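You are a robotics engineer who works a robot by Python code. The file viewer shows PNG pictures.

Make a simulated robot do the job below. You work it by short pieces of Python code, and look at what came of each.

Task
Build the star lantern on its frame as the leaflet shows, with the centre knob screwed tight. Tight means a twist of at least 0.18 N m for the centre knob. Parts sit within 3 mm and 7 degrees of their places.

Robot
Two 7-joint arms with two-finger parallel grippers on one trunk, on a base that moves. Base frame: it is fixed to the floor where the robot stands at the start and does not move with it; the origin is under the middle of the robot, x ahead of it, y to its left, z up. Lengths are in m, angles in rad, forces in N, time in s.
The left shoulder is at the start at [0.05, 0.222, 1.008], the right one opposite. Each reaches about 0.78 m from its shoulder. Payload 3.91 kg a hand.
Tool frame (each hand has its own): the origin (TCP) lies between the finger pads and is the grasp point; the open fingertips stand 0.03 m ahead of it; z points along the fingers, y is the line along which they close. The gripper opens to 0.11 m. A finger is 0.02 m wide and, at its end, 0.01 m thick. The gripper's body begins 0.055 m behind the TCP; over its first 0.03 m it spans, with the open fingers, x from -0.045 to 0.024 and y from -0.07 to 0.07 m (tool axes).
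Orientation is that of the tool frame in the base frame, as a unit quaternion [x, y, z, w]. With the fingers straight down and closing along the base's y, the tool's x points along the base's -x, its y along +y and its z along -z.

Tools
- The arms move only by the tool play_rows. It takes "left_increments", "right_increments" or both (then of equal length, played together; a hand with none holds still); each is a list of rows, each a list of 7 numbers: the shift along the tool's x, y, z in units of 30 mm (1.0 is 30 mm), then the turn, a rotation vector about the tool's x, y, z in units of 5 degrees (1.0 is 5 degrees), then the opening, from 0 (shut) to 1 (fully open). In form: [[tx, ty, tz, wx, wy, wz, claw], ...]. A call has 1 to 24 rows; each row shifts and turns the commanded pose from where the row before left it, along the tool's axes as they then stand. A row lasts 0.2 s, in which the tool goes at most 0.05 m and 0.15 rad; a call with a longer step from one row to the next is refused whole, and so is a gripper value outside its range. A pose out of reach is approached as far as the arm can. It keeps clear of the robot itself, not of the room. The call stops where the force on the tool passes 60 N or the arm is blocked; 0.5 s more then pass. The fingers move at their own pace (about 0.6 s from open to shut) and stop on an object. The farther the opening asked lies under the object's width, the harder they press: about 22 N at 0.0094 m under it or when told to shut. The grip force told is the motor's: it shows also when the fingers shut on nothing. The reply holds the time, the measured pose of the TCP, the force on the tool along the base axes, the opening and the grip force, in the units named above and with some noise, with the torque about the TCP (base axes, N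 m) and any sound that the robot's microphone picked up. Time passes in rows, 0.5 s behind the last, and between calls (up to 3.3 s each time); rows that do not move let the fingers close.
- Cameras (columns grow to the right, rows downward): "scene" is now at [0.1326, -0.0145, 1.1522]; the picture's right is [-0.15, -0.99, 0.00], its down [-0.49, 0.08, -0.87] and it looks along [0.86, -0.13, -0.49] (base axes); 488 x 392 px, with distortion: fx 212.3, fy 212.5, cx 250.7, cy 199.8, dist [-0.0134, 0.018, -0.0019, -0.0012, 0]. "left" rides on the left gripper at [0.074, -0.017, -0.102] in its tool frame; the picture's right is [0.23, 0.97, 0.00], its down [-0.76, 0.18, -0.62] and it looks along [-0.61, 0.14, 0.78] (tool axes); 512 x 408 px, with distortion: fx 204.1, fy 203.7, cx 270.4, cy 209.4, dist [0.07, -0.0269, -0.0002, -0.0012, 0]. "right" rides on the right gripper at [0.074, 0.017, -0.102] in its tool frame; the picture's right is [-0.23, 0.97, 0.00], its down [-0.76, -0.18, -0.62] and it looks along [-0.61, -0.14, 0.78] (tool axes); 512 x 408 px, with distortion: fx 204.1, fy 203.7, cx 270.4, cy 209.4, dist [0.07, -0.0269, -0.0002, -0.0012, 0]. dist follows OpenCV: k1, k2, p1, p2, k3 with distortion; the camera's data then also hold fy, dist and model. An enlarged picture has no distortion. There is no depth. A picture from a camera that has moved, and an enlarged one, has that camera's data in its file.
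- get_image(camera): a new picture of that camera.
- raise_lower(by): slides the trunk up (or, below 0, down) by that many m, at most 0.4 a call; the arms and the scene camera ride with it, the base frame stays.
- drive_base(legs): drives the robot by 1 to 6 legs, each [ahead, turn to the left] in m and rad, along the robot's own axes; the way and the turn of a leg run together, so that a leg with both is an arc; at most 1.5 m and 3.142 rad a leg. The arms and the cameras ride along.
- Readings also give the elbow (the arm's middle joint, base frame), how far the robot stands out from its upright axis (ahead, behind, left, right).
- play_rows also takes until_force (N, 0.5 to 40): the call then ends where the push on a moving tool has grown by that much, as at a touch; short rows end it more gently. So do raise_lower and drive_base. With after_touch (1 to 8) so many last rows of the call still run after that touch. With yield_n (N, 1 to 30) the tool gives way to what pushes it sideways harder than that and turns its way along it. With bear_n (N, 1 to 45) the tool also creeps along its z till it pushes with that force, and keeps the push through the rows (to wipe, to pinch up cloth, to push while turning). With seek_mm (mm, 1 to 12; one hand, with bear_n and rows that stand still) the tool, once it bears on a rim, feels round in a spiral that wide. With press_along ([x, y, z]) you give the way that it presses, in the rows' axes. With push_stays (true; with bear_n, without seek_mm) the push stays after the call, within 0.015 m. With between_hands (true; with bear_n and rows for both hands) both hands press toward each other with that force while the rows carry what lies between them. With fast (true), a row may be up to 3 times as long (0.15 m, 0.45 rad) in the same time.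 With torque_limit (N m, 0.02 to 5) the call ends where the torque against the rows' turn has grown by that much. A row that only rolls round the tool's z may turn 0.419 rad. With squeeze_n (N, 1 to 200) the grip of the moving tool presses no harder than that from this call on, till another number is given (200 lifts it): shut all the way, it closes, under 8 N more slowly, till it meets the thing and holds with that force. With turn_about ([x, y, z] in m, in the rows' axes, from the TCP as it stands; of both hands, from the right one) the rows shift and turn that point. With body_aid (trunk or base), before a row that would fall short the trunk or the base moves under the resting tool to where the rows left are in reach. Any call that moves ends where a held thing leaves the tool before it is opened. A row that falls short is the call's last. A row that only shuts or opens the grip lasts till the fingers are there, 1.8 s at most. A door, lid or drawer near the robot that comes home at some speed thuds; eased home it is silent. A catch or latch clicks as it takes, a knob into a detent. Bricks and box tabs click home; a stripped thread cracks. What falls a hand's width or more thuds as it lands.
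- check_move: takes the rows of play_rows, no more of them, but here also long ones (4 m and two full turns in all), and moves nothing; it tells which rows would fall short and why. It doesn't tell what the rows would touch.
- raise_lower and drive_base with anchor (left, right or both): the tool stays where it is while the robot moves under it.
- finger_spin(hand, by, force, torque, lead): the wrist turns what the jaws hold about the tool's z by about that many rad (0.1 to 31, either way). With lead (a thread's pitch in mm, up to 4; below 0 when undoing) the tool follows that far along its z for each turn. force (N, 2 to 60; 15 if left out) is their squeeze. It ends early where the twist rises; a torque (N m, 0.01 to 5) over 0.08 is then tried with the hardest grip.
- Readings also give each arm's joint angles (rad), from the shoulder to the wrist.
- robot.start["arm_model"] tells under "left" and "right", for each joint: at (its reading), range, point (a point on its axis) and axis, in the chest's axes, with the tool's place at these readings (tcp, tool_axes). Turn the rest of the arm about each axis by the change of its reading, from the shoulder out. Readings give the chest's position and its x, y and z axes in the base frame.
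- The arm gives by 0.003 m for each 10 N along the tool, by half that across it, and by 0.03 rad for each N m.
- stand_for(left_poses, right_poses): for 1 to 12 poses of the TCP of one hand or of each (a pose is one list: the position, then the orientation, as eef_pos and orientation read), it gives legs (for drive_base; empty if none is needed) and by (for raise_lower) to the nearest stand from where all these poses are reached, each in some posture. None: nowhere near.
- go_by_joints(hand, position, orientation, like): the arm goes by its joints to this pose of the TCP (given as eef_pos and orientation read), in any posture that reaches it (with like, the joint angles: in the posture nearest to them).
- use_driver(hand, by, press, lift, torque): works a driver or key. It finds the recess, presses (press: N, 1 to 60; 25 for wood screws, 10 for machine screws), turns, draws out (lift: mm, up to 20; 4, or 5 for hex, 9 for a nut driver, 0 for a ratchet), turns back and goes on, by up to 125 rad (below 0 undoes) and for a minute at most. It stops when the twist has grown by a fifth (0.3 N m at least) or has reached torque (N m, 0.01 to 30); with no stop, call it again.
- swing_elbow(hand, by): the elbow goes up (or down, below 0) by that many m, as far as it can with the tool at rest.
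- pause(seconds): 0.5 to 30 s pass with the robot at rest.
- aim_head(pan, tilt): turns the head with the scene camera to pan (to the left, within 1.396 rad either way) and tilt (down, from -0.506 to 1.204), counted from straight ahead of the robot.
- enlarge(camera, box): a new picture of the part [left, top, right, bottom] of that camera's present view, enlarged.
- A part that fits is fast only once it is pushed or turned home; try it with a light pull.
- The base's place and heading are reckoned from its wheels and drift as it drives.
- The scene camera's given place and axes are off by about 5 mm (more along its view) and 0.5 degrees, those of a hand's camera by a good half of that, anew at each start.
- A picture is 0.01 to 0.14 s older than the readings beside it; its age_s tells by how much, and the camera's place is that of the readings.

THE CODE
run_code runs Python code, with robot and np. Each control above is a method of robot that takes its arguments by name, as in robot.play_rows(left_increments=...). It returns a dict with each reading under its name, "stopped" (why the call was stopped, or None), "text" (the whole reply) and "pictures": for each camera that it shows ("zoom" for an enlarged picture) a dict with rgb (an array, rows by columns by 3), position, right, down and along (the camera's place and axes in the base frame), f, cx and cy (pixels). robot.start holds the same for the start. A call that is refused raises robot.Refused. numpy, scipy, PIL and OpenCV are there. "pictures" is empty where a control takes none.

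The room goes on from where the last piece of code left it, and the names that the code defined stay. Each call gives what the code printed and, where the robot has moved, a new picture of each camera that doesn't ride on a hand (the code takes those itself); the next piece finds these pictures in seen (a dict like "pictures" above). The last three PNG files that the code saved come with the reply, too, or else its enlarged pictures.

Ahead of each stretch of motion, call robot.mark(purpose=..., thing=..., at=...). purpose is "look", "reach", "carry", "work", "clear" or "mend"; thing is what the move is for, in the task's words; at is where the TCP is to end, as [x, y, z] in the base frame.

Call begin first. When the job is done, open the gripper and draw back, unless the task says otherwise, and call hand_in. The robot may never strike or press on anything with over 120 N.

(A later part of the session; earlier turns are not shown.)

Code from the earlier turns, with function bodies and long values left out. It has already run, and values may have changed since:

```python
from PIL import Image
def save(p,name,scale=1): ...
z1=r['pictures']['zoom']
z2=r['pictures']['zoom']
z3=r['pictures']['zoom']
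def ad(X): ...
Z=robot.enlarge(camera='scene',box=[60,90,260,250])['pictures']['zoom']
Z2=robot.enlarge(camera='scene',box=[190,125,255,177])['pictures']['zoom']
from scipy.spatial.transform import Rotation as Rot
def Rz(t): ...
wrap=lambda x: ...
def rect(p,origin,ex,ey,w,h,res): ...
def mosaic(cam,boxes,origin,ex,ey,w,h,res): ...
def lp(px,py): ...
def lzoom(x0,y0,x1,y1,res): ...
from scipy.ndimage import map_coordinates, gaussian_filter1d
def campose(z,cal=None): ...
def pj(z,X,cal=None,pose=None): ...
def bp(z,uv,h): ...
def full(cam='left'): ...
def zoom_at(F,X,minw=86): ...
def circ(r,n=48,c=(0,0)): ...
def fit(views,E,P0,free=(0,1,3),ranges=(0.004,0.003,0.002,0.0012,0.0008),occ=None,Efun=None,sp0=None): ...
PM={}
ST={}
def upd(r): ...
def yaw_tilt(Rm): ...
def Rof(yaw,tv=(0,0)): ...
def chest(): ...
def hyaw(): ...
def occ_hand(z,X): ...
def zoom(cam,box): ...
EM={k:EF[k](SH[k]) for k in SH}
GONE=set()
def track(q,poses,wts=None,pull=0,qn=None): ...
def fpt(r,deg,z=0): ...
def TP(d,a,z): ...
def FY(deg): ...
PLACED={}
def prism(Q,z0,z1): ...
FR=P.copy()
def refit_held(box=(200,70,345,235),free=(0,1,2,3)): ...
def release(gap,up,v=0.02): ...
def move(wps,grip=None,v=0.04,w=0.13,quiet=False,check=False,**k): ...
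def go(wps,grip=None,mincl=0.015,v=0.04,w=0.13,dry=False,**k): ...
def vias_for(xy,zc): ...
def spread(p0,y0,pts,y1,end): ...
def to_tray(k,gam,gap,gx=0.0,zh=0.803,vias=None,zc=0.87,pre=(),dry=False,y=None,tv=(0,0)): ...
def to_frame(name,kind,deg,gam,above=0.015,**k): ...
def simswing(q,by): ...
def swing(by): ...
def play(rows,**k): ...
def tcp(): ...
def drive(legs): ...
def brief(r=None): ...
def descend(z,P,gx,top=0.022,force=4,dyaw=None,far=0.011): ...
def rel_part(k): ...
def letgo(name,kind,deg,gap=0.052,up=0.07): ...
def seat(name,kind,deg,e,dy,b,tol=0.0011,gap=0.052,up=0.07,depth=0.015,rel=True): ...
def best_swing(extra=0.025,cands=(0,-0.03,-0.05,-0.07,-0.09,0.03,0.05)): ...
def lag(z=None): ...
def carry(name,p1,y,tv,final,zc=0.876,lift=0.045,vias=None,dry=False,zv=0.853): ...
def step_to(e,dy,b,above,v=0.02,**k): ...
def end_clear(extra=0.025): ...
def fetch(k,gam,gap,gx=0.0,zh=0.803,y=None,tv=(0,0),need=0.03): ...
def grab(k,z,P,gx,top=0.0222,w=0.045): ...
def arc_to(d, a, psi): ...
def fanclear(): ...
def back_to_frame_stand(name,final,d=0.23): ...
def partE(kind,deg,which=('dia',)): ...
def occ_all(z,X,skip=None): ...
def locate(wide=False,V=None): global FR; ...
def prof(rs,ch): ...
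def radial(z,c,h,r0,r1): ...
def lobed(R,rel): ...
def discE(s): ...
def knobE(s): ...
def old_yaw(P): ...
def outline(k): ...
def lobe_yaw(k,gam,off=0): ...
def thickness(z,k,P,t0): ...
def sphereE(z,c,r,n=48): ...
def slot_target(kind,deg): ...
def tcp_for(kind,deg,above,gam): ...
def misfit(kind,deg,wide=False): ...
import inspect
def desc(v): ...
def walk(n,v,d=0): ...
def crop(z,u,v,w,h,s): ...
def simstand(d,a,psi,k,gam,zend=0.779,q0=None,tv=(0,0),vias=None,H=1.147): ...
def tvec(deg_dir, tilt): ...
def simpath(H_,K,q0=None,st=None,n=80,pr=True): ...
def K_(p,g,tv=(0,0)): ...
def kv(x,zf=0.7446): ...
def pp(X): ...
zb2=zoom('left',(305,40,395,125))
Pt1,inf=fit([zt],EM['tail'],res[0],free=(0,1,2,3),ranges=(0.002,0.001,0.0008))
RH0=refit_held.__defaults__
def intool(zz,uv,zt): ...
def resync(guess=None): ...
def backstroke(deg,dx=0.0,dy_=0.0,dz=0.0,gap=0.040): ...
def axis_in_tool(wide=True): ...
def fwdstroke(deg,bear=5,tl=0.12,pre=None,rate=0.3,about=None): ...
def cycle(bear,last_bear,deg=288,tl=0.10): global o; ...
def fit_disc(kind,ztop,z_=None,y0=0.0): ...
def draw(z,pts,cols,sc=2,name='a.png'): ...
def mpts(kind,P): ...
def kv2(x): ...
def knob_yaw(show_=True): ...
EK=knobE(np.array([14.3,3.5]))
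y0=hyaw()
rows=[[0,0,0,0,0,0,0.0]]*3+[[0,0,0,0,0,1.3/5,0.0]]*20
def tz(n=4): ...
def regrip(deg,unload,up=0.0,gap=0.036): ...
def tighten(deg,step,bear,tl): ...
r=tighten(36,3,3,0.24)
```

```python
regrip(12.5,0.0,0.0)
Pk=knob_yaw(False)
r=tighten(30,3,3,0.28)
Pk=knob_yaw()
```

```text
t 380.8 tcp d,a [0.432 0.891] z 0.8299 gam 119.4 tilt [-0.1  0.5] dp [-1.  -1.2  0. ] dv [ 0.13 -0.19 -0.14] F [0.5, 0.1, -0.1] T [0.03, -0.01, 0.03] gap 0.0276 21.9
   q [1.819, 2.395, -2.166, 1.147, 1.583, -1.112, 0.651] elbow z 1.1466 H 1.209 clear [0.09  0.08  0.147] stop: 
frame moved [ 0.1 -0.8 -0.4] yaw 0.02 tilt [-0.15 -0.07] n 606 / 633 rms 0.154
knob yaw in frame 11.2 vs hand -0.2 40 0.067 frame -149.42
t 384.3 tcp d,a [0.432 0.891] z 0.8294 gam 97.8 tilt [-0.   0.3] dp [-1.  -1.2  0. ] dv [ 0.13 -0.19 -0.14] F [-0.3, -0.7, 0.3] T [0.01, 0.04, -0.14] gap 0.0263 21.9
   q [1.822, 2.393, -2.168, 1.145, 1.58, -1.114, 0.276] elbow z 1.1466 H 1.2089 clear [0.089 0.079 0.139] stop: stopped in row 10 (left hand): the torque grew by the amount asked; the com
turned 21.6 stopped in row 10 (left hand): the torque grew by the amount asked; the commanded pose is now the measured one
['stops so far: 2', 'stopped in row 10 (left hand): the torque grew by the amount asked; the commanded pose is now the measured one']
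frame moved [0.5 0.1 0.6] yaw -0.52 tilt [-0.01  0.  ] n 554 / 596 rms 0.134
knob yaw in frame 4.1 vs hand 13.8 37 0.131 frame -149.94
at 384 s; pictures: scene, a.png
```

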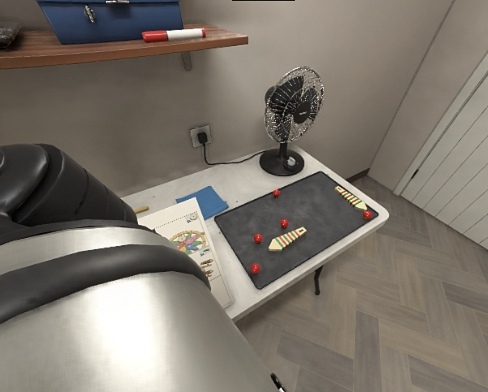

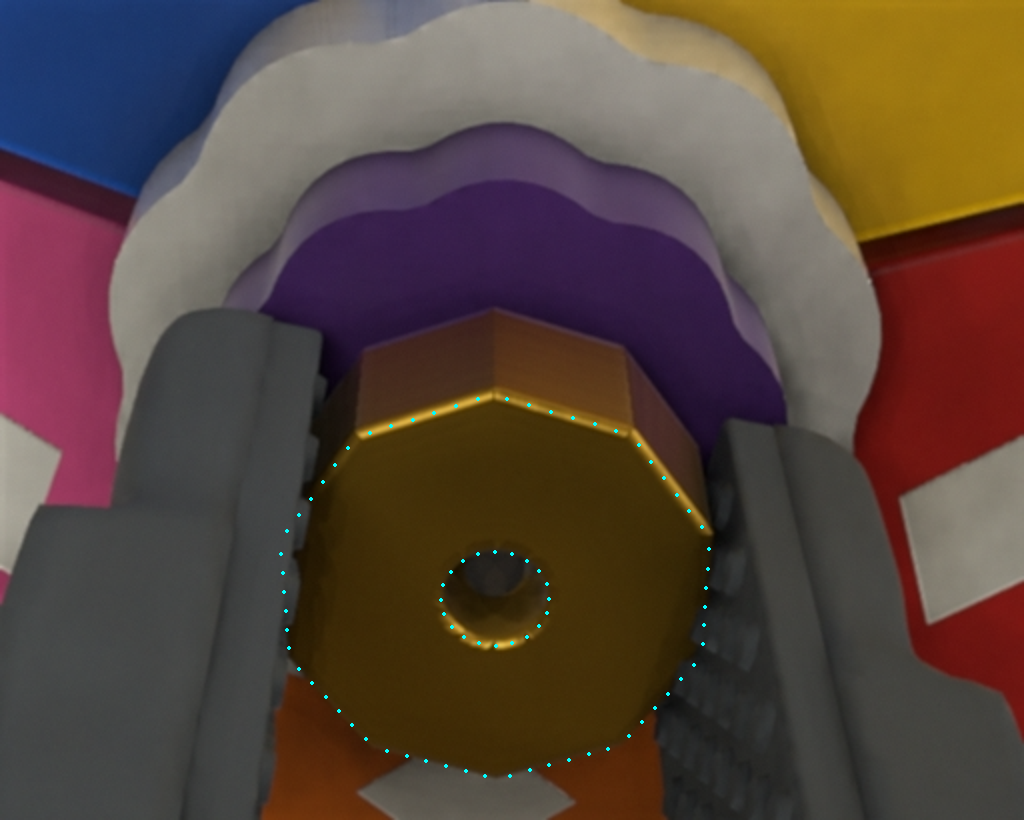

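```python
p0=tcp()[0]
robot.mark(purpose='clear',thing='centre knob',at=[float(x) for x in p0+[0,0,0.045]])
release(0.040,0.042,v=0.025)
PLACED['knob']=prism(circ(0.0145,c=FR[:2]),FR[2]+0.063,FR[2]+0.047);GONE.add('knob');refit_held.__defaults__=RH0
p=full(); save(p,'now.png',2)
Pk=knob_yaw(False)
z=zoom('left',(215,85,330,190))
draw(z,[mpts('white',np.r_[FR[:2],FR[2]+0.0362,FR[3]]),mpts('purple',np.r_[FR[:2],FR[2]+0.047,FR[3]]),EK[:,:3]@Rz(Pk[3]).T+Pk[:3]],['red','cyan','lime'])
```

```text
t 385.9 tcp d,a [0.432 0.892] z 0.8706 gam 98.4 tilt [-0.1  0.3] dp [ 0.7  0.6 -0.8] dv [-0.1   0.05  0.41] F [-0.6, 0.3, 0.3] T [0.01, 0.01, -0.01] gap 0.0403 0.0
   q [1.709, 2.417, -2.046, 1.23, 1.607, -1.176, 0.309] elbow z 1.1756 H 1.209 clear [0.114 0.104 0.145] stop: 
frame moved [-0.8  0.3 -1.6] yaw 0.01 tilt [-0.01 -0.05] n 621 / 678 rms 0.144
knob yaw in frame 3.9 vs hand 13.5 54 0.139 frame -149.93
at 386 s; pictures: scene, now.png, a.png
```

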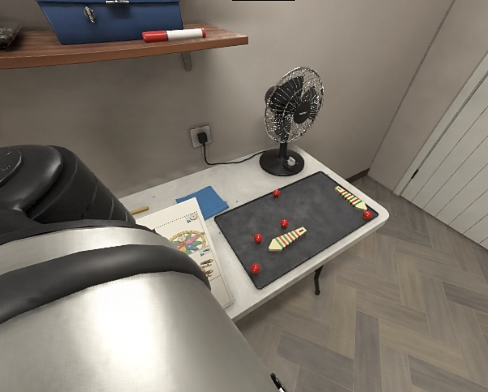

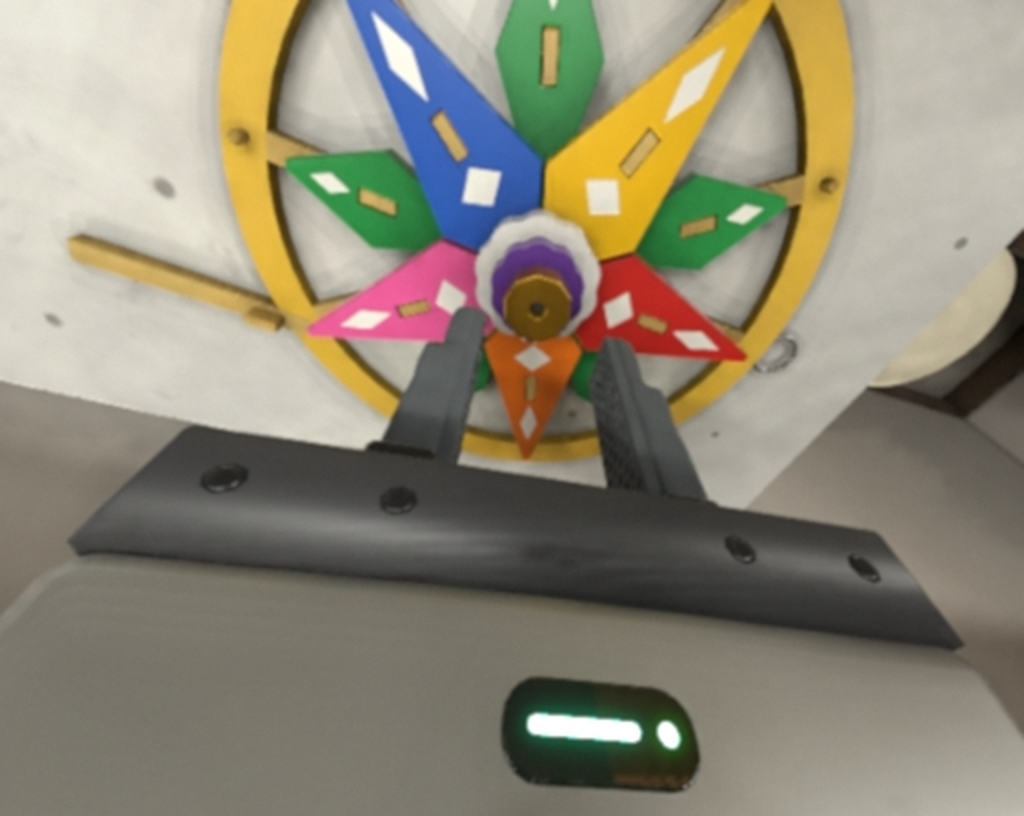

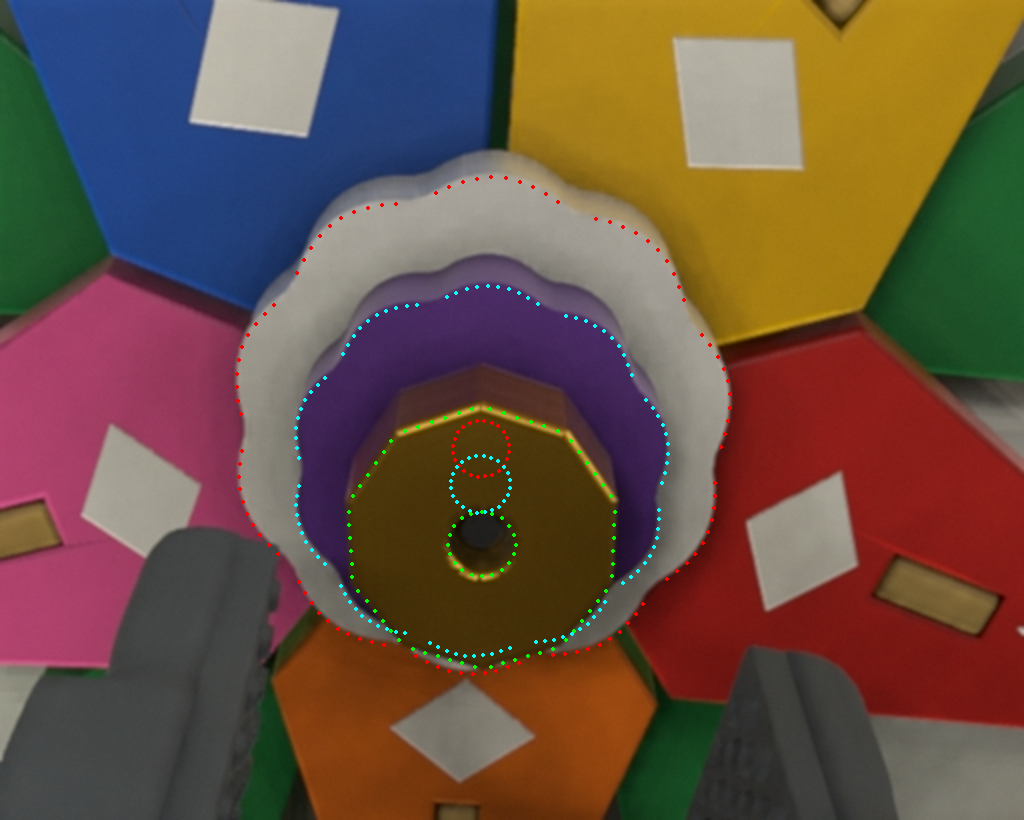

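```python
F_=full()
for uv in[(5,191),(100,207),(190,212)]: print(np.round(ad(np.r_[np.ravel(bp(F_,np.array(uv,float),0.739))[:2],0])[::-1],3))
cands=[]
for k,v in list(globals().items()):
    if k not in('cands','robot','seen') and not k.startswith('__'): walk(k,v)
print([(n,round(v['f'])) for n,v in cands if v['f']>400 and np.array(v['along'])[2]>-0.7][:60])
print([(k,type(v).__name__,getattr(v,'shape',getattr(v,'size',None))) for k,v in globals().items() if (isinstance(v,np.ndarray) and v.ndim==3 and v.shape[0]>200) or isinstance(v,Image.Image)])
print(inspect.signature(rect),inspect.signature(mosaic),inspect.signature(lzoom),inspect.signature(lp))
```

```text
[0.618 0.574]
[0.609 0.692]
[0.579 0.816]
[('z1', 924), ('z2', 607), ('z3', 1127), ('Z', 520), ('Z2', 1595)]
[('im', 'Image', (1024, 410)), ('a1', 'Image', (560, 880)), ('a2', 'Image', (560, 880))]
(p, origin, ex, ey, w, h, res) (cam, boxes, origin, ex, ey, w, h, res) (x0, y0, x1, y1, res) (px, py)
at 386 s; pictures: none, as the robot has not moved
```

```python
im=Image.new('RGB',(1500,800))
for i,v in enumerate([z1,z2,z3,Z,Z2]): im.paste(Image.fromarray(v['rgb'].astype('uint8')),((i%3)*500,(i//3)*400))
im.save('a.png')
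zz_=zoom('scene',(165,235,240,300));save(zz_,'b.png',2)
zz_=zoom('scene',(120,120,300,240));save(zz_,'c.png',2)
```

```text
at 386 s; pictures: a.png, b.png, c.png
```

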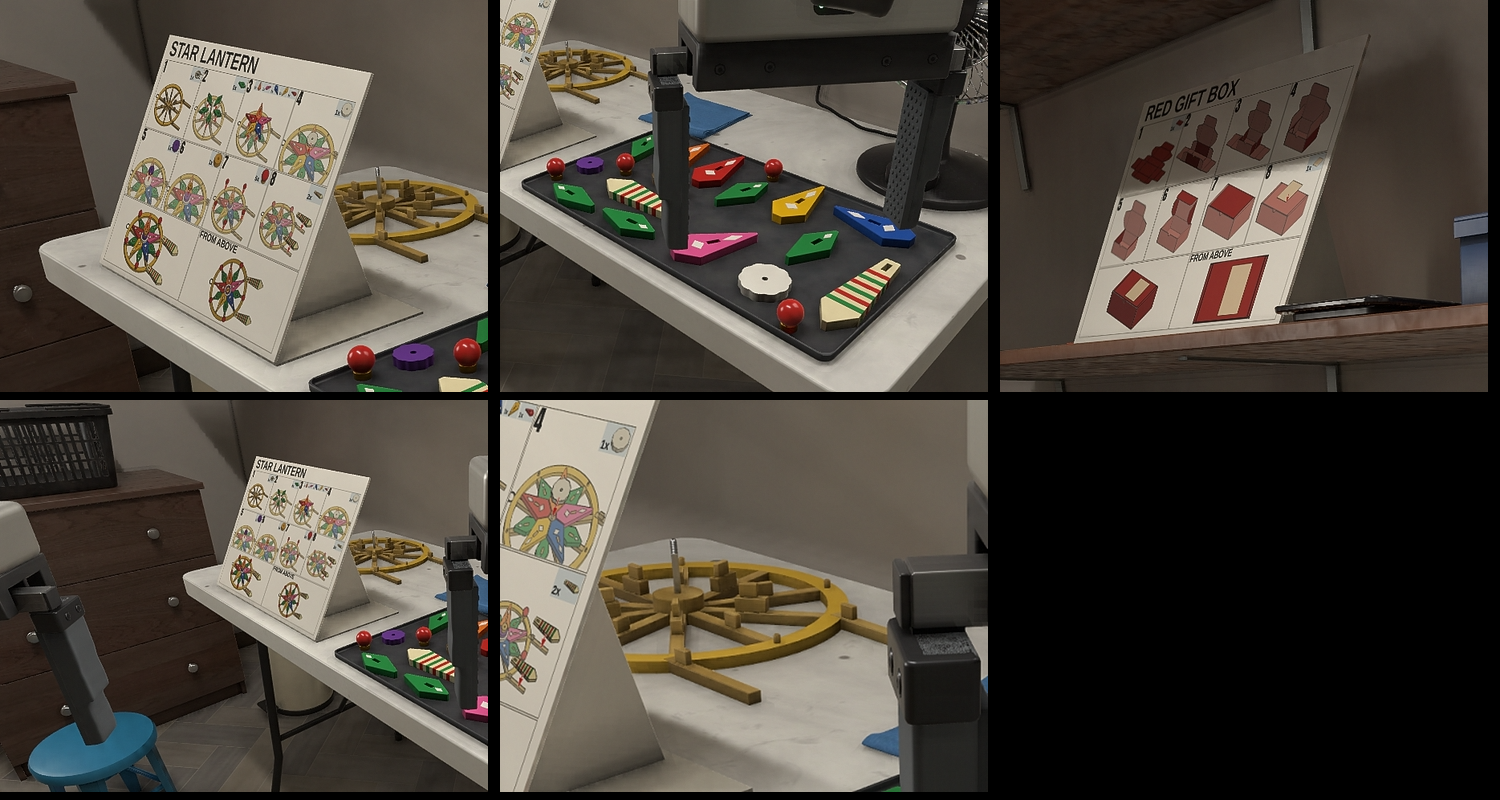

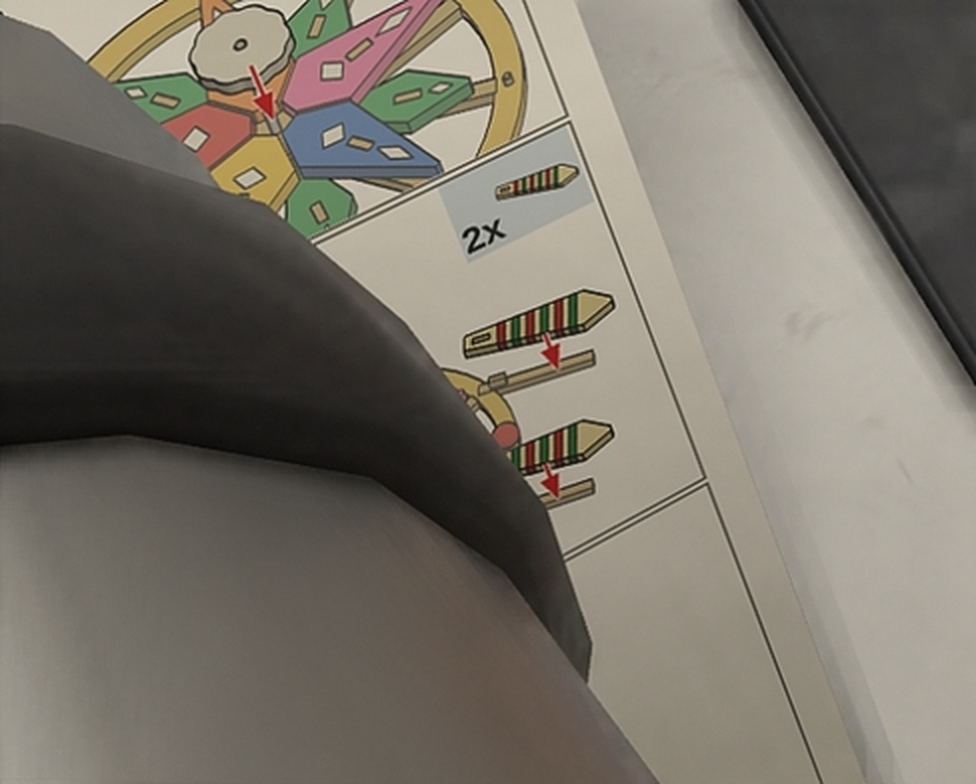

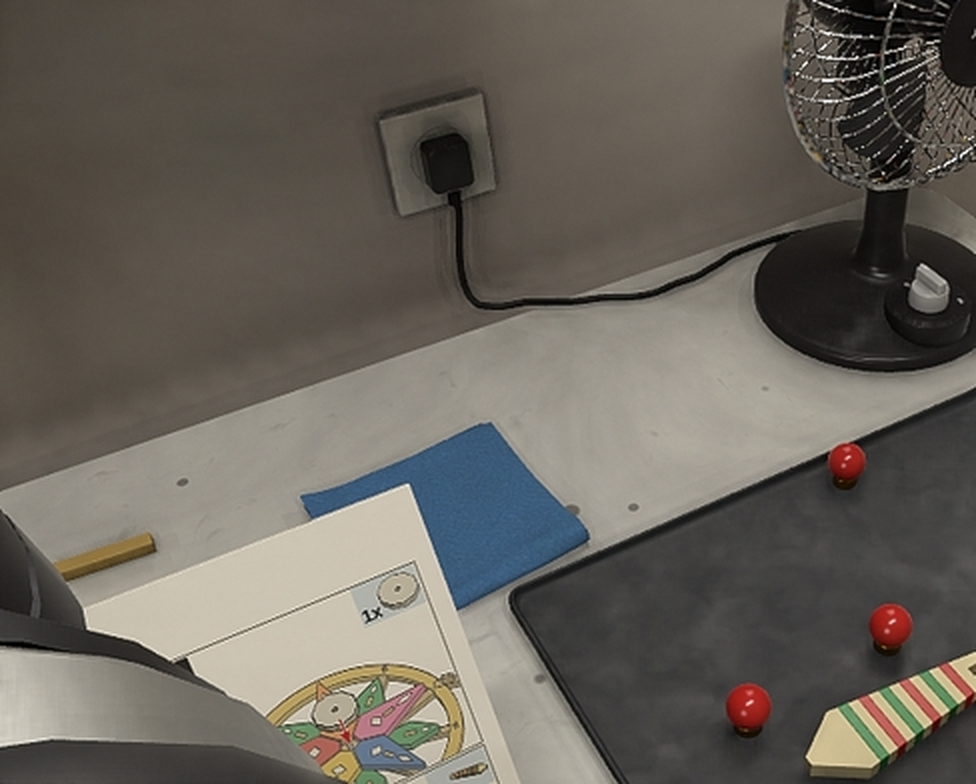

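```python
def RT(g,tau):
    R0_=Rof(FY(g));u=np.array([np.cos(FR[3]+np.radians(g)),np.sin(FR[3]+np.radians(g)),0]);ax=np.cross([0,0,-1.],u)
    return Rot.from_rotvec(ax*np.radians(tau)).as_matrix()@R0_
def KT(c,g,tau,s=0.019,up=0.0):
    R_=RT(g,tau);y_,tv_=yaw_tilt(R_);y_=FY(g)+wrap(y_-FY(g));return np.r_[np.array(c)-R_@[0,0,s]+[0,0,up],y_,tv_]
print(FY(98.4),hyaw(),FY(-90),FY(220))
Kn=np.r_[tcp()[0],hyaw(),yaw_tilt(tcp()[1])[1]]
ZS=0.024
for H_ in(1.209,1.15):
  c,Rb=chest();q=np.array(ST['left_joint angles'])
  for h in np.linspace(c[2],H_,12): q=track(q,[(Rb.T@(tcp()[0]-np.r_[c[:2],h]),Rb.T@tcp()[1])])[0][0]
  print('H',H_)
  for pin,opts in[(72,[(105,0),(105,15),(105,22),(105,30)]),(144,[(120,15),(120,22),(120,30)]),(216,[(90,0),(126,0),(36,0)]),(0,[(90,0),(0,0),(60,0)]),(288,[(-72,0),(-45,0),(0,0),(18,0),(198,0),(160,0),(-72,-15),(-45,-15)])]:
    for g,t in opts:
        cpin=fpt(0.138,pin,FR[2]+ZS);print(pin,g,t,end='');simpath(H_,[Kn,KT(cpin,g,t,up=0.07),KT(cpin,g,t)],q,n=40)
```

```text
-0.8993603771429024 -0.8993798983683587 -4.18756068790022 1.2229599932822022
H 1.209
72 105 0  cl [0.071 0.085 0.145] end [0.071 0.085 0.233] err 0.0519 marg 0.03 [ 2.46  2.01 -2.44  0.29  1.5  -1.24  0.04]
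72 105 15  cl [0.053 0.063 0.145] end [0.053 0.063 0.227] err 0.0000 marg 0.03 [ 2.41  2.1  -2.53  0.53  1.46 -0.89  0.27]
72 105 22  cl [0.055 0.065 0.145] end [0.055 0.065 0.213] err 0.0000 marg 0.07 [ 2.21  2.16 -2.5   0.78  1.38 -0.72  0.5 ]
72 105 30  cl [0.053 0.058 0.145] end [0.053 0.058 0.2  ] err 0.0000 marg 0.07 [ 2.13  2.22 -2.49  0.95  1.13 -0.58  0.78]
144 120 15  cl [0.044 0.054 0.145] end [0.044 0.054 0.19 ] err 0.0106 marg 0.00 [ 2.32  2.18 -2.29  0.2   1.54 -0.91  0.04]
144 120 22  cl [0.034 0.041 0.145] end [0.034 0.041 0.185] err 0.0000 marg 0.15 [ 2.2   2.29 -2.26  0.47  1.45 -0.76  0.24]
144 120 30  cl [0.036 0.031 0.145] end [0.036 0.031 0.173] err 0.0000 marg 0.12 [ 2.09  2.39 -2.29  0.74  1.26 -0.59  0.54]
216 90 0  cl [0.112 0.051 0.06 ] end [0.112 0.051 0.06 ] err 0.0000 marg 0.00 [ 1.7   2.51 -2.42  1.03  1.94 -0.86 -0.25]
216 126 0  cl [0.112 0.051 0.074] end [0.112 0.051 0.074] err 0.0000 marg 0.00 [ 1.7   2.51 -2.42  1.03  1.94 -0.86  0.38]
216 36 0  cl [0.112 0.051 0.075] end [0.112 0.051 0.075] err 0.0000 marg 0.00 [ 1.7   2.51 -2.42  1.03  1.94 -0.86 -1.19]
0 90 0  cl [0.089 0.085 0.122] end [0.089 0.085 0.122] err 0.0000 marg 0.15 [ 1.9   2.19 -2.41  1.34  1.5  -0.98  0.58]
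0 0 0  cl [0.091 0.087 0.135] end [0.091 0.087 0.139] err 0.0000 marg 0.15 [ 1.89  2.18 -2.41  1.34  1.51 -0.98 -0.99]
0 60 0  cl [0.09  0.085 0.119] end [0.09  0.085 0.119] err 0.0000 marg 0.15 [ 1.9   2.19 -2.41  1.34  1.5  -0.98  0.06]
288 -72 0  cl [0.114 0.039 0.032] end [0.162 0.039 0.032] err 0.0000 marg 0.00 [ 1.46  2.45 -2.45  1.73  1.49 -0.62 -2.22]
288 -45 0  cl [0.114 0.039 0.011] end [0.162 0.039 0.011] err 0.0000 marg 0.00 [ 1.46  2.45 -2.45  1.73  1.49 -0.62 -1.75]
288 0 0  cl [0.114 0.039 0.016] end [0.162 0.039 0.016] err 0.0000 marg 0.00 [ 1.46  2.45 -2.45  1.73  1.49 -0.62 -0.96]
288 18 0  cl [0.114 0.039 0.014] end [0.162 0.039 0.014] err 0.0000 marg 0.00 [ 1.46  2.45 -2.45  1.73  1.49 -0.62 -0.65]
288 198 0  cl [0.114 0.039 0.01 ] end [0.162 0.039 0.01 ] err 0.0000 marg 0.00 [ 1.46  2.45 -2.45  1.73  1.49 -0.62  2.49]
288 160 0  cl [0.114 0.039 0.013] end [0.162 0.039 0.013] err 0.0000 marg 0.00 [ 1.46  2.46 -2.45  1.73  1.49 -0.62  1.83]
288 -72 -15  cl [ 0.114 -0.002  0.006] end [ 0.167 -0.002  0.006] err 0.0000 marg 0.00 [ 1.45  2.51 -2.53  1.91  0.72 -0.53 -1.54]
288 -45 -15  cl [0.114 0.008 0.   ] end [0.16  0.008 0.   ] err 0.0000 marg 0.00 [ 1.46  2.45 -2.51  1.91  0.79 -0.69 -1.08]
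H 1.15
72 105 0  cl [0.031 0.059 0.145] end [0.031 0.059 0.247] err 0.0243 marg 0.03 [ 2.45  1.95 -2.27  0.28  1.35 -1.33  0.06]
72 105 15  cl [0.039 0.053 0.145] end [0.039 0.053 0.227] err 0.0000 marg 0.11 [ 1.98  2.08 -2.3   0.81  1.57 -0.93  0.42]
72 105 22  cl [0.04  0.051 0.145] end [0.04  0.051 0.213] err 0.0000 marg 0.11 [ 1.89  2.16 -2.26  0.99  1.41 -0.79  0.61]
72 105 30  cl [0.036 0.044 0.145] end [0.036 0.044 0.2  ] err 0.0000 marg 0.11 [ 1.86  2.23 -2.26  1.14  1.16 -0.67  0.85]
144 120 15  cl [0.015 0.025 0.145] end [0.015 0.025 0.198] err 0.0000 marg 0.11 [ 2.01  2.24 -2.12  0.51  1.55 -0.99  0.22]
144 120 22  cl [0.015 0.02  0.145] end [0.015 0.02  0.185] err 0.0000 marg 0.11 [ 1.92  2.36 -2.12  0.78  1.44 -0.84  0.43]
144 120 30  cl [0.02  0.013 0.145] end [0.02  0.013 0.173] err 0.0000 marg 0.08 [ 1.87  2.44 -2.14  0.97  1.24 -0.69  0.67]
216 90 0  cl [0.087 0.055 0.06 ] end [0.117 0.055 0.06 ] err 0.0000 marg 0.00 [ 1.42  2.49 -2.38  1.19  2.15 -0.82 -0.26]
216 126 0  cl [0.087 0.055 0.074] end [0.117 0.055 0.074] err 0.0000 marg 0.00 [ 1.42  2.49 -2.38  1.19  2.15 -0.82  0.37]
216 36 0  cl [0.087 0.055 0.075] end [0.117 0.055 0.075] err 0.0000 marg 0.00 [ 1.42  2.49 -2.38  1.19  2.15 -0.82 -1.2 ]
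0 90 0  cl [0.066 0.069 0.122] end [0.066 0.069 0.122] err 0.0000 marg 0.11 [ 1.68  2.22 -2.15  1.48  1.55 -1.07  0.61]
0 0 0  cl [0.063 0.066 0.135] end [0.063 0.066 0.139] err 0.0000 marg 0.11 [ 1.7   2.23 -2.15  1.48  1.53 -1.08 -0.96]
0 60 0  cl [0.065 0.068 0.119] end [0.065 0.068 0.119] err 0.0000 marg 0.11 [ 1.69  2.22 -2.15  1.48  1.54 -1.08  0.09]
288 -72 0  cl [0.087 0.047 0.032] end [0.16  0.047 0.032] err 0.0000 marg 0.00 [ 1.04  2.37 -2.3   1.87  1.81 -0.44 -2.32]
288 -45 0  cl [0.087 0.047 0.011] end [0.16  0.047 0.011] err 0.0000 marg 0.00 [ 1.04  2.37 -2.3   1.87  1.82 -0.43 -1.85]
288 0 0  cl [0.087 0.047 0.016] end [0.16  0.047 0.016] err 0.0000 marg 0.00 [ 1.04  2.37 -2.3   1.87  1.81 -0.44 -1.06]
288 18 0  cl [0.087 0.047 0.014] end [0.16  0.047 0.014] err 0.0000 marg 0.00 [ 1.04  2.37 -2.3   1.87  1.82 -0.44 -0.75]
288 198 0  cl [0.087 0.047 0.01 ] end [0.16  0.047 0.01 ] err 0.0000 marg 0.00 [ 1.02  2.36 -2.3   1.87  1.84 -0.42  2.38]
288 160 0  cl [0.087 0.047 0.013] end [0.16  0.047 0.013] err 0.0000 marg 0.00 [ 1.03  2.37 -2.3   1.87  1.83 -0.43  1.72]
288 -72 -15  cl [0.087 0.    0.006] end [0.163 0.    0.006] err 0.0000 marg 0.00 [ 1.15  2.5  -2.37  2.05  0.8  -0.45 -1.47]
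288 -45 -15  cl [0.087 0.012 0.   ] end [0.158 0.012 0.   ] err 0.0000 marg 0.00 [ 1.13  2.42 -2.32  2.05  0.9  -0.59 -1.02]
at 386 s; pictures: none, as the robot has not moved
```

```python
import cv2
def rays_of(z,uv):
    pt,_=campose(z)[0],None
    X=np.array([np.ravel(bp(z,np.array(u,float),pt[2]-0.1)) for u in uv]);v=X-pt;return pt,v/np.linalg.norm(v,axis=1)[:,None]
def redness(z):
    I=gaussian_filter1d(gaussian_filter1d(z['rgb'].astype(float),0.8,0),0.8,1);return (I[...,0]-np.maximum(I[...,1],I[...,2]))/(I.sum(2)+30)*1.0,I
def ballfit(z,c0,R0=0.0135,rng=(0.006,0.002,0.0008),dbg=False,thr=0.3):
    # direction and angular radius of a red ball from its outline
    pc=campose(z)[0];v=np.array(c0)-pc;D=np.linalg.norm(v);v/=D;al=np.arcsin(R0/D);red,I=redness(z);Hh,Ww=red.shape
    t=np.arange(90)*2*np.pi/90
    for rg in rng:
        a_=np.cross(v,[1,0,0]);a_/=np.linalg.norm(a_);b_=np.cross(v,a_);N_=np.cos(t)[:,None]*a_+np.sin(t)[:,None]*b_
        s=np.linspace(-rg,rg,61)/D;dirs=np.cos(al+s)[None,:,None]*v+np.sin(al+s)[None,:,None]*N_[:,None,:]
        uv=pj(z,(pc+D*dirs).reshape(-1,3));uv=uv[0] if isinstance(uv,tuple) else uv
        ins=((uv[:,0]>1)&(uv[:,0]<Ww-2)&(uv[:,1]>1)&(uv[:,1]<Hh-2)).reshape(90,61).all(1)
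        rv=map_coordinates(red,uv[:,::-1].T,order=1,mode='nearest').reshape(90,61)
        if rg>0.001: gr=-np.gradient(rv,axis=1)
        else:
            C=np.stack([map_coordinates(I[...,k],uv[:,::-1].T,order=1,mode='nearest').reshape(90,61) for k in range(3)],-1);gr=np.linalg.norm(np.gradient(C,axis=1),axis=2)
        gr=gaussian_filter1d(gr,1.5,1);k=gr[:,2:-2].argmax(1)+2;i_=np.arange(90)
        g0,g1,g2=gr[i_,k-1],gr[i_,k],gr[i_,k+1];dk=np.clip(0.5*(g0-g2)/(g0-2*g1+g2-1e-12),-.5,.5)
        ang=al+s[k]+dk*(s[1]-s[0]);good=ins&(rv[:,:5].mean(1)>0.12)&(rv[:,:5].mean(1)-rv[:,-5:].mean(1)>0.08)
        U_=np.cos(ang)[:,None]*v+np.sin(ang)[:,None]*N_;G=np.where(good)[0]
        if len(G)<8: print('ballfit few',len(G));return None
        rs=np.random.RandomState(0);tol=(0.0004 if rg>0.001 else 0.00015)/D;best=None
        for it in range(400):
            j=rs.choice(G,3,replace=False)
            try: n_=np.linalg.solve(U_[j],np.ones(3))
            except: continue
            nn=np.linalg.norm(n_)
            if nn<=1: continue
            a2=np.arccos(1/nn)
            if abs(a2/np.arcsin(R0/D)-1)>0.2: continue
            res=np.arccos(np.clip(U_[G]@n_/nn,-1,1))-a2;sc=(abs(res)<tol).sum()-2*(res>3*tol).sum()
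            if best is None or sc>best[0]: best=(sc,G[abs(res)<tol])
        J=best[1]
        for it in range(2):
            n_=np.linalg.lstsq(U_[J],np.ones(len(J)),rcond=None)[0];nn=np.linalg.norm(n_);v=n_/nn;al=np.arccos(1/nn);res=np.arccos(np.clip(U_@v,-1,1))-al;J=G[abs(res[G])<tol]
    out=dict(pc=pc,v=v,al=al,n=len(J),rms=res[J].std()*D*1000,pts=pc+D*U_[J])
    if dbg: draw(z,[out['pts']],['cyan'],name=dbg)
    return out
def bcentre(f,R): return f['pc']+f['v']*R/np.sin(f['al'])
c0=np.ravel(bp(zb2,np.array([247.,209.]),0.769))
fb2=ballfit(zb2,c0,dbg='a.png');print(fb2['n'],fb2['rms'],np.degrees(fb2['al']),fb2['v'])
for R_b in(0.013,0.0135,0.014): c=bcentre(fb2,R_b);print(R_b,c,ad(c)[::-1],'above floor',(c[2]-(Pt1[2]-0.012))*1000)
print(ad(PM['b2'][:3])[::-1])
```

```text
87 0.045681233470583164 6.315999483952643 [ 0.2844 -0.1729 -0.943 ]
0.013 [ 0.9411 -0.0791  0.7682] [0.159 0.396] above floor 23.073097019422285
0.0135 [ 0.9423 -0.0799  0.7639] [0.16  0.396] above floor 18.787191462801168
0.014 [ 0.9436 -0.0807  0.7596] [0.162 0.397] above floor 14.501285906180051
[0.159 0.403]
at 386 s; pictures: a.png
```

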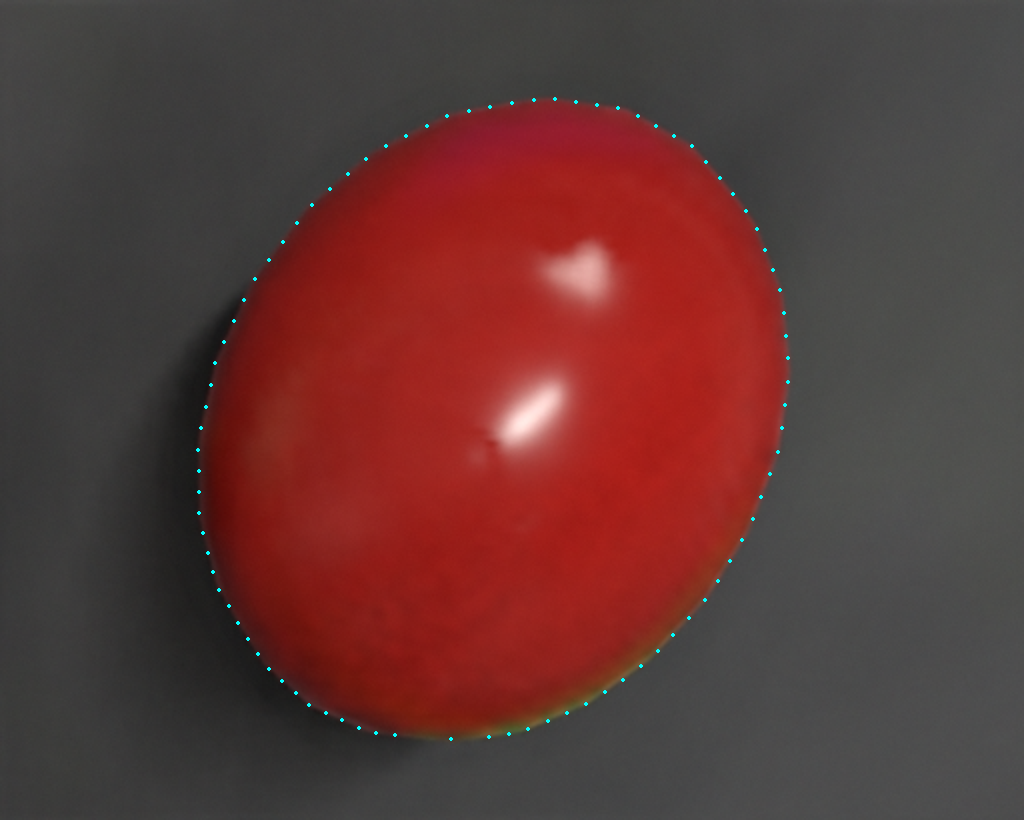

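```python
def travel(pts,Kend,grip=None,dry=False,mincl=0.015,hold0=0,hold1=0,v=0.04):
    # pts: via positions; the turn is spread by path length between via hold0 and the hold1-th from the end
    p0,R0_=tcp();tv0=np.array(yaw_tilt(R0_)[1]);y0=hyaw();P_=np.array([p0]+list(pts)+[Kend[:3]]);s=np.r_[0,np.cumsum(np.linalg.norm(np.diff(P_,axis=0),axis=1))]
    f=np.clip((s-s[hold0])/(s[len(s)-1-hold1]-s[hold0]),0,1)
    # lean is interpolated in the hand's own yaw frame, so that a held thing stays upright
    l0=Rz(-y0)[:2,:2]@tv0;l1=Rz(-Kend[3])[:2,:2]@Kend[4:];wps=[]
    for x,t in zip(P_[1:],f[1:]):
        y_=y0+(Kend[3]-y0)*t;wps.append((x,y_,tuple(Rz(y_)[:2,:2]@(l0+(l1-l0)*t))))
    return go(wps,grip=grip,dry=dry,mincl=mincl,v=v)
def pathprint(k=4):
    for x in ST['Qd'][::k]: print('   ',np.round(ad(x[:3])[::-1],3),round(x[2],3),round(np.degrees(x[3]-FY(0)),1),np.degrees(np.hypot(*x[4:])).round(1))
RB=0.013;HB=0.023
BP={'b2':bcentre(fb2,RB)}
Kh=KT(BP['b2'],60,0,up=0.038)
print(Kh)
robot.mark(purpose='reach',thing='red bulb',at=[float(x) for x in KT(BP['b2'],60,0)[:3]])
vi=[TP(0.43,0.66,0.872),TP(0.34,0.48,0.868),TP(0.20,0.405,0.85)]
travel(vi,Kh,grip=0.040/0.11,dry=True,hold1=1);pathprint();end_clear(0.038)
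```

```text
[ 0.9411 -0.0791  0.8252 -1.5696  0.      0.    ]
sim rows 18 w 0.13 cl [0.114 0.085 0.072] err 0.0000 q [ 1.61  1.07 -2.32  1.82  1.38 -0.88  1.62] marg 0.15 step 0.04 elz 1.202 | every row is in reach
    [0.432 0.891] 0.871 98.4 0.3
    [0.438 0.862] 0.872 96.6 0.3
    [0.444 0.813] 0.872 93.6 0.2
    [0.447 0.765] 0.872 90.5 0.2
    [0.444 0.716] 0.872 87.3 0.2
    [0.432 0.668] 0.872 84.0 0.2
    [0.415 0.623] 0.872 80.7 0.1
    [0.395 0.578] 0.871 77.6 0.1
    [0.372 0.534] 0.87 74.5 0.1
    [0.347 0.492] 0.868 71.3 0.1
    [0.315 0.456] 0.866 67.6 0.1
    [0.273 0.432] 0.862 63.7 0.0
    [0.228 0.414] 0.855 60.9 0.0
    [0.184 0.401] 0.841 60.0 0.0
    [0.159 0.396] 0.825 60.0 0.0
   with descent [0.114 0.071 0.072] err 0.0000 q4 1.73
at 386 s; pictures: scene
```

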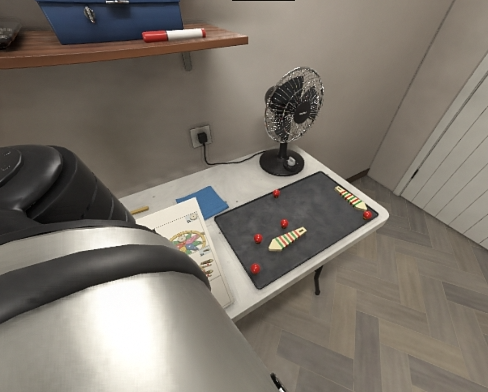

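```python
travel(vi,Kh,grip=0.040/0.11,hold1=1)
F_=full();save(F_,'now.png',2)
def ball_zoom(c,minw=60):
    F_=full();pts=np.array(c)+np.array([[x,y,z] for x in(-.022,.022) for y in(-.022,.022) for z in(-.02,.012)]);return zoom_at(F_,pts,minw)
zh=ball_zoom(BP['b2']);fh=ballfit(zh,BP['b2'],RB,dbg='a.png');print(fh['n'],fh['rms'])
def fit_tail(k,P0=None):
    P0=PM[k].copy() if P0 is None else P0;F_=full();zt_=zoom_at(F_,mpts('tail',P0),86)
    P_,inf=fit([zt_],EM['tail'],P0,free=(0,1,3),ranges=(0.006,0.004,0.002),occ=occ_hand);P_,inf=fit([zt_],EM['tail'],P_,free=(0,1,2,3),ranges=(0.0015,0.001,0.0008),occ=occ_hand)
    print(k,'vs map',((P_-PM[k])*[1000,1000,1000,57.3]).round(2),inf['n'],inf['rms']);return P_,zt_
Pt2,zt2=fit_tail('t1')
def intail(f,P): return Rz(-P[3])@(f['pc']-P[:3]),Rz(-P[3])@f['v']
(p1,v1),(p2,v2)=intail(fb2,Pt1),intail(fh,Pt2)
sol=np.linalg.lstsq(np.c_[v1,-v2],p2-p1,rcond=None)[0];c1=p1+v1*sol[0];c2=p2+v2*sol[1]
print(c1*1000,c2*1000,'R',sol[0]*np.sin(fb2['al'])*1000,sol[1]*np.sin(fh['al'])*1000,'h',(c1[2]+0.012)*1000, 'angle',np.degrees(np.arccos(v1@v2)))
Rr=np.linalg.lstsq((v1/np.sin(fb2['al'])-v2/np.sin(fh['al']))[:,None],p2-p1,rcond=None)[0];print('R joint',Rr, (p1+v1*Rr/np.sin(fb2['al']))*1000,(p2+v2*Rr/np.sin(fh['al']))*1000)
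```

```text
sim rows 18 w 0.13 cl [0.114 0.085 0.072] err 0.0000 q [ 1.61  1.07 -2.32  1.82  1.38 -0.88  1.62] marg 0.15 step 0.04 elz 1.202 | every row is in reach
t 390.0 tcp d,a [0.162 0.394] z 0.8242 gam 60.1 tilt [0.2 0.2] dp [ 0.8 -3.6 -1. ] dv [0.16 0.16 0.33] F [0.4, -0.1, 1.2] T [-0.04, 0.01, -0.02] gap 0.0403 0.0
   q [1.477, 1.122, -2.129, 1.817, 1.346, -0.96, 1.587] elbow z 1.1818 H 1.2056 clear [0.131 0.075 0.092] stop: 
   end error [ 0.3 -1.4 -0.4]
86 0.06352295971064477
t1 vs map [ 0.44 -0.05 -0.95  0.01] 118 0.055
[140.9735 -44.5464   7.8439] [140.9742 -44.5486   7.8446] R 13.376727541508673 13.345999996669967 h 19.843859692453783 angle 15.718117413710681
R joint [0.0133] [140.8848 -44.3547   8.4425] [141.0379 -44.3567   8.3189]
at 390 s; pictures: scene, now.png, a.png
```

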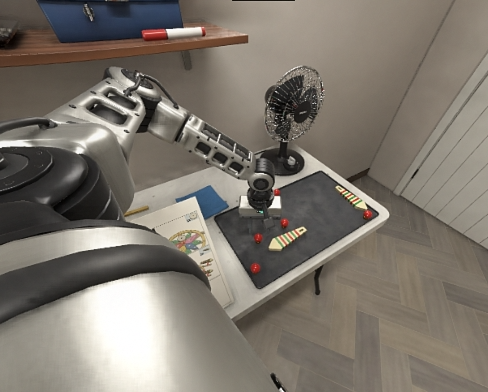

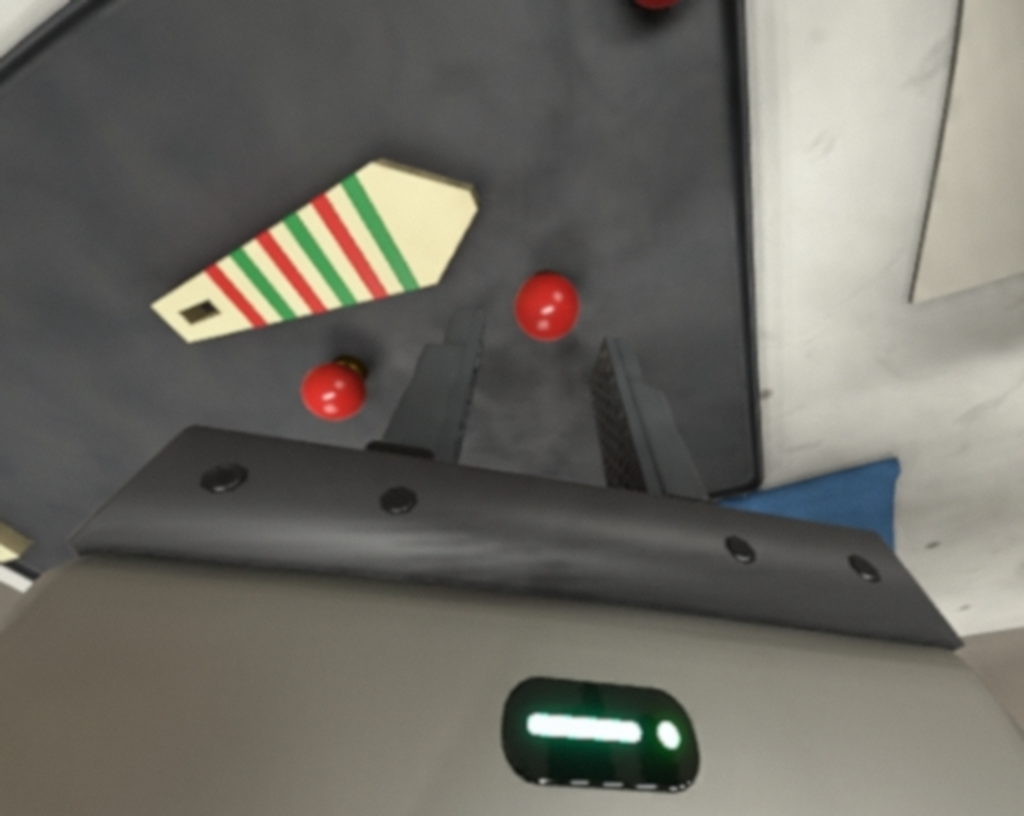

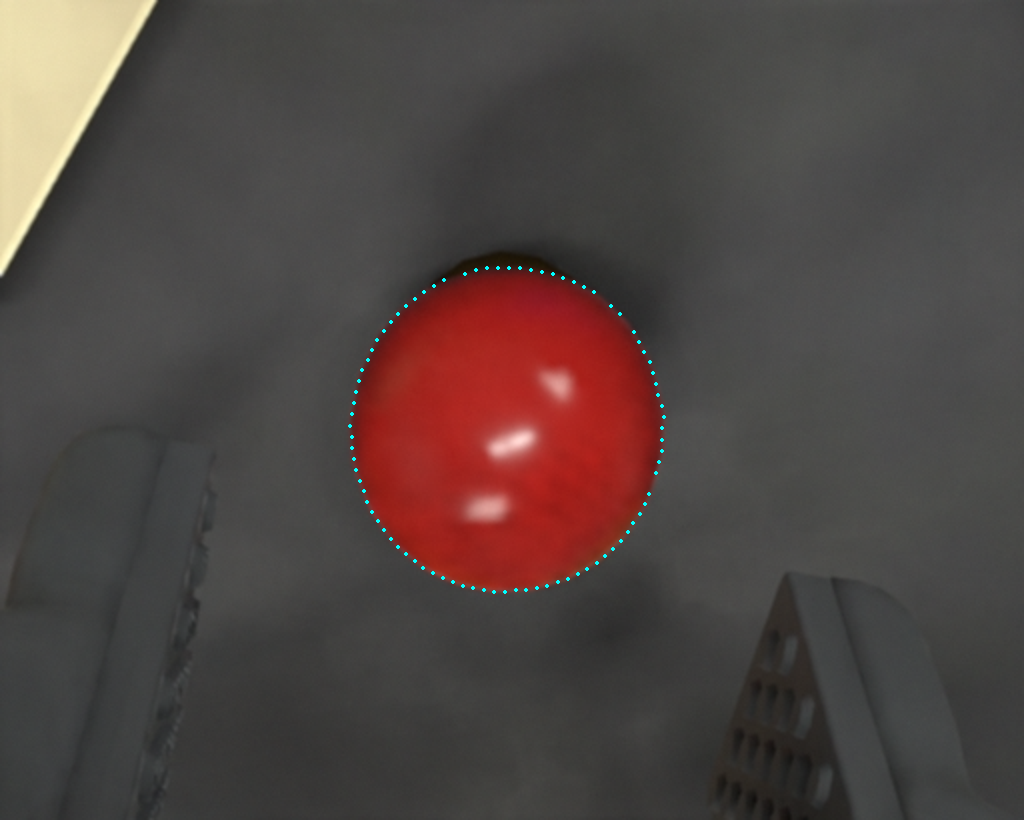

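```python
RB=0.01333
PM['t1'][:]=Pt2;zfl=Pt2[2]-0.012
BP['b2']=bcentre(fh,RB);print('b2',ad(BP['b2'])[::-1],(BP['b2'][2]-zfl)*1000)
z5=zoom('left',(140,165,200,217))
c0=np.ravel(bp(F_,np.array([166.5,196.]),zfl+0.0203))
f5=ballfit(z5,c0,RB);BP['b5']=bcentre(f5,RB);print('b5',f5['n'],f5['rms'],ad(BP['b5'])[::-1],(BP['b5'][2]-zfl)*1000)
def bright(z,g=0.55):
    z2=dict(z);z2['rgb']=(255*(z['rgb']/255.)**g);return z2
c=BP['b5'];draw(bright(z5),[f5['pts']]+[np.c_[circ(0.008,24)+c[:2],np.full(24,zfl+h)] for h in(0,0.008)],['cyan','lime','blue'])
```

```text
b2 [0.16  0.396] 20.03861717043931
b5 83 0.05961140330292735 [0.164 0.289] 20.3992855829358
at 390 s; pictures: a.png
```

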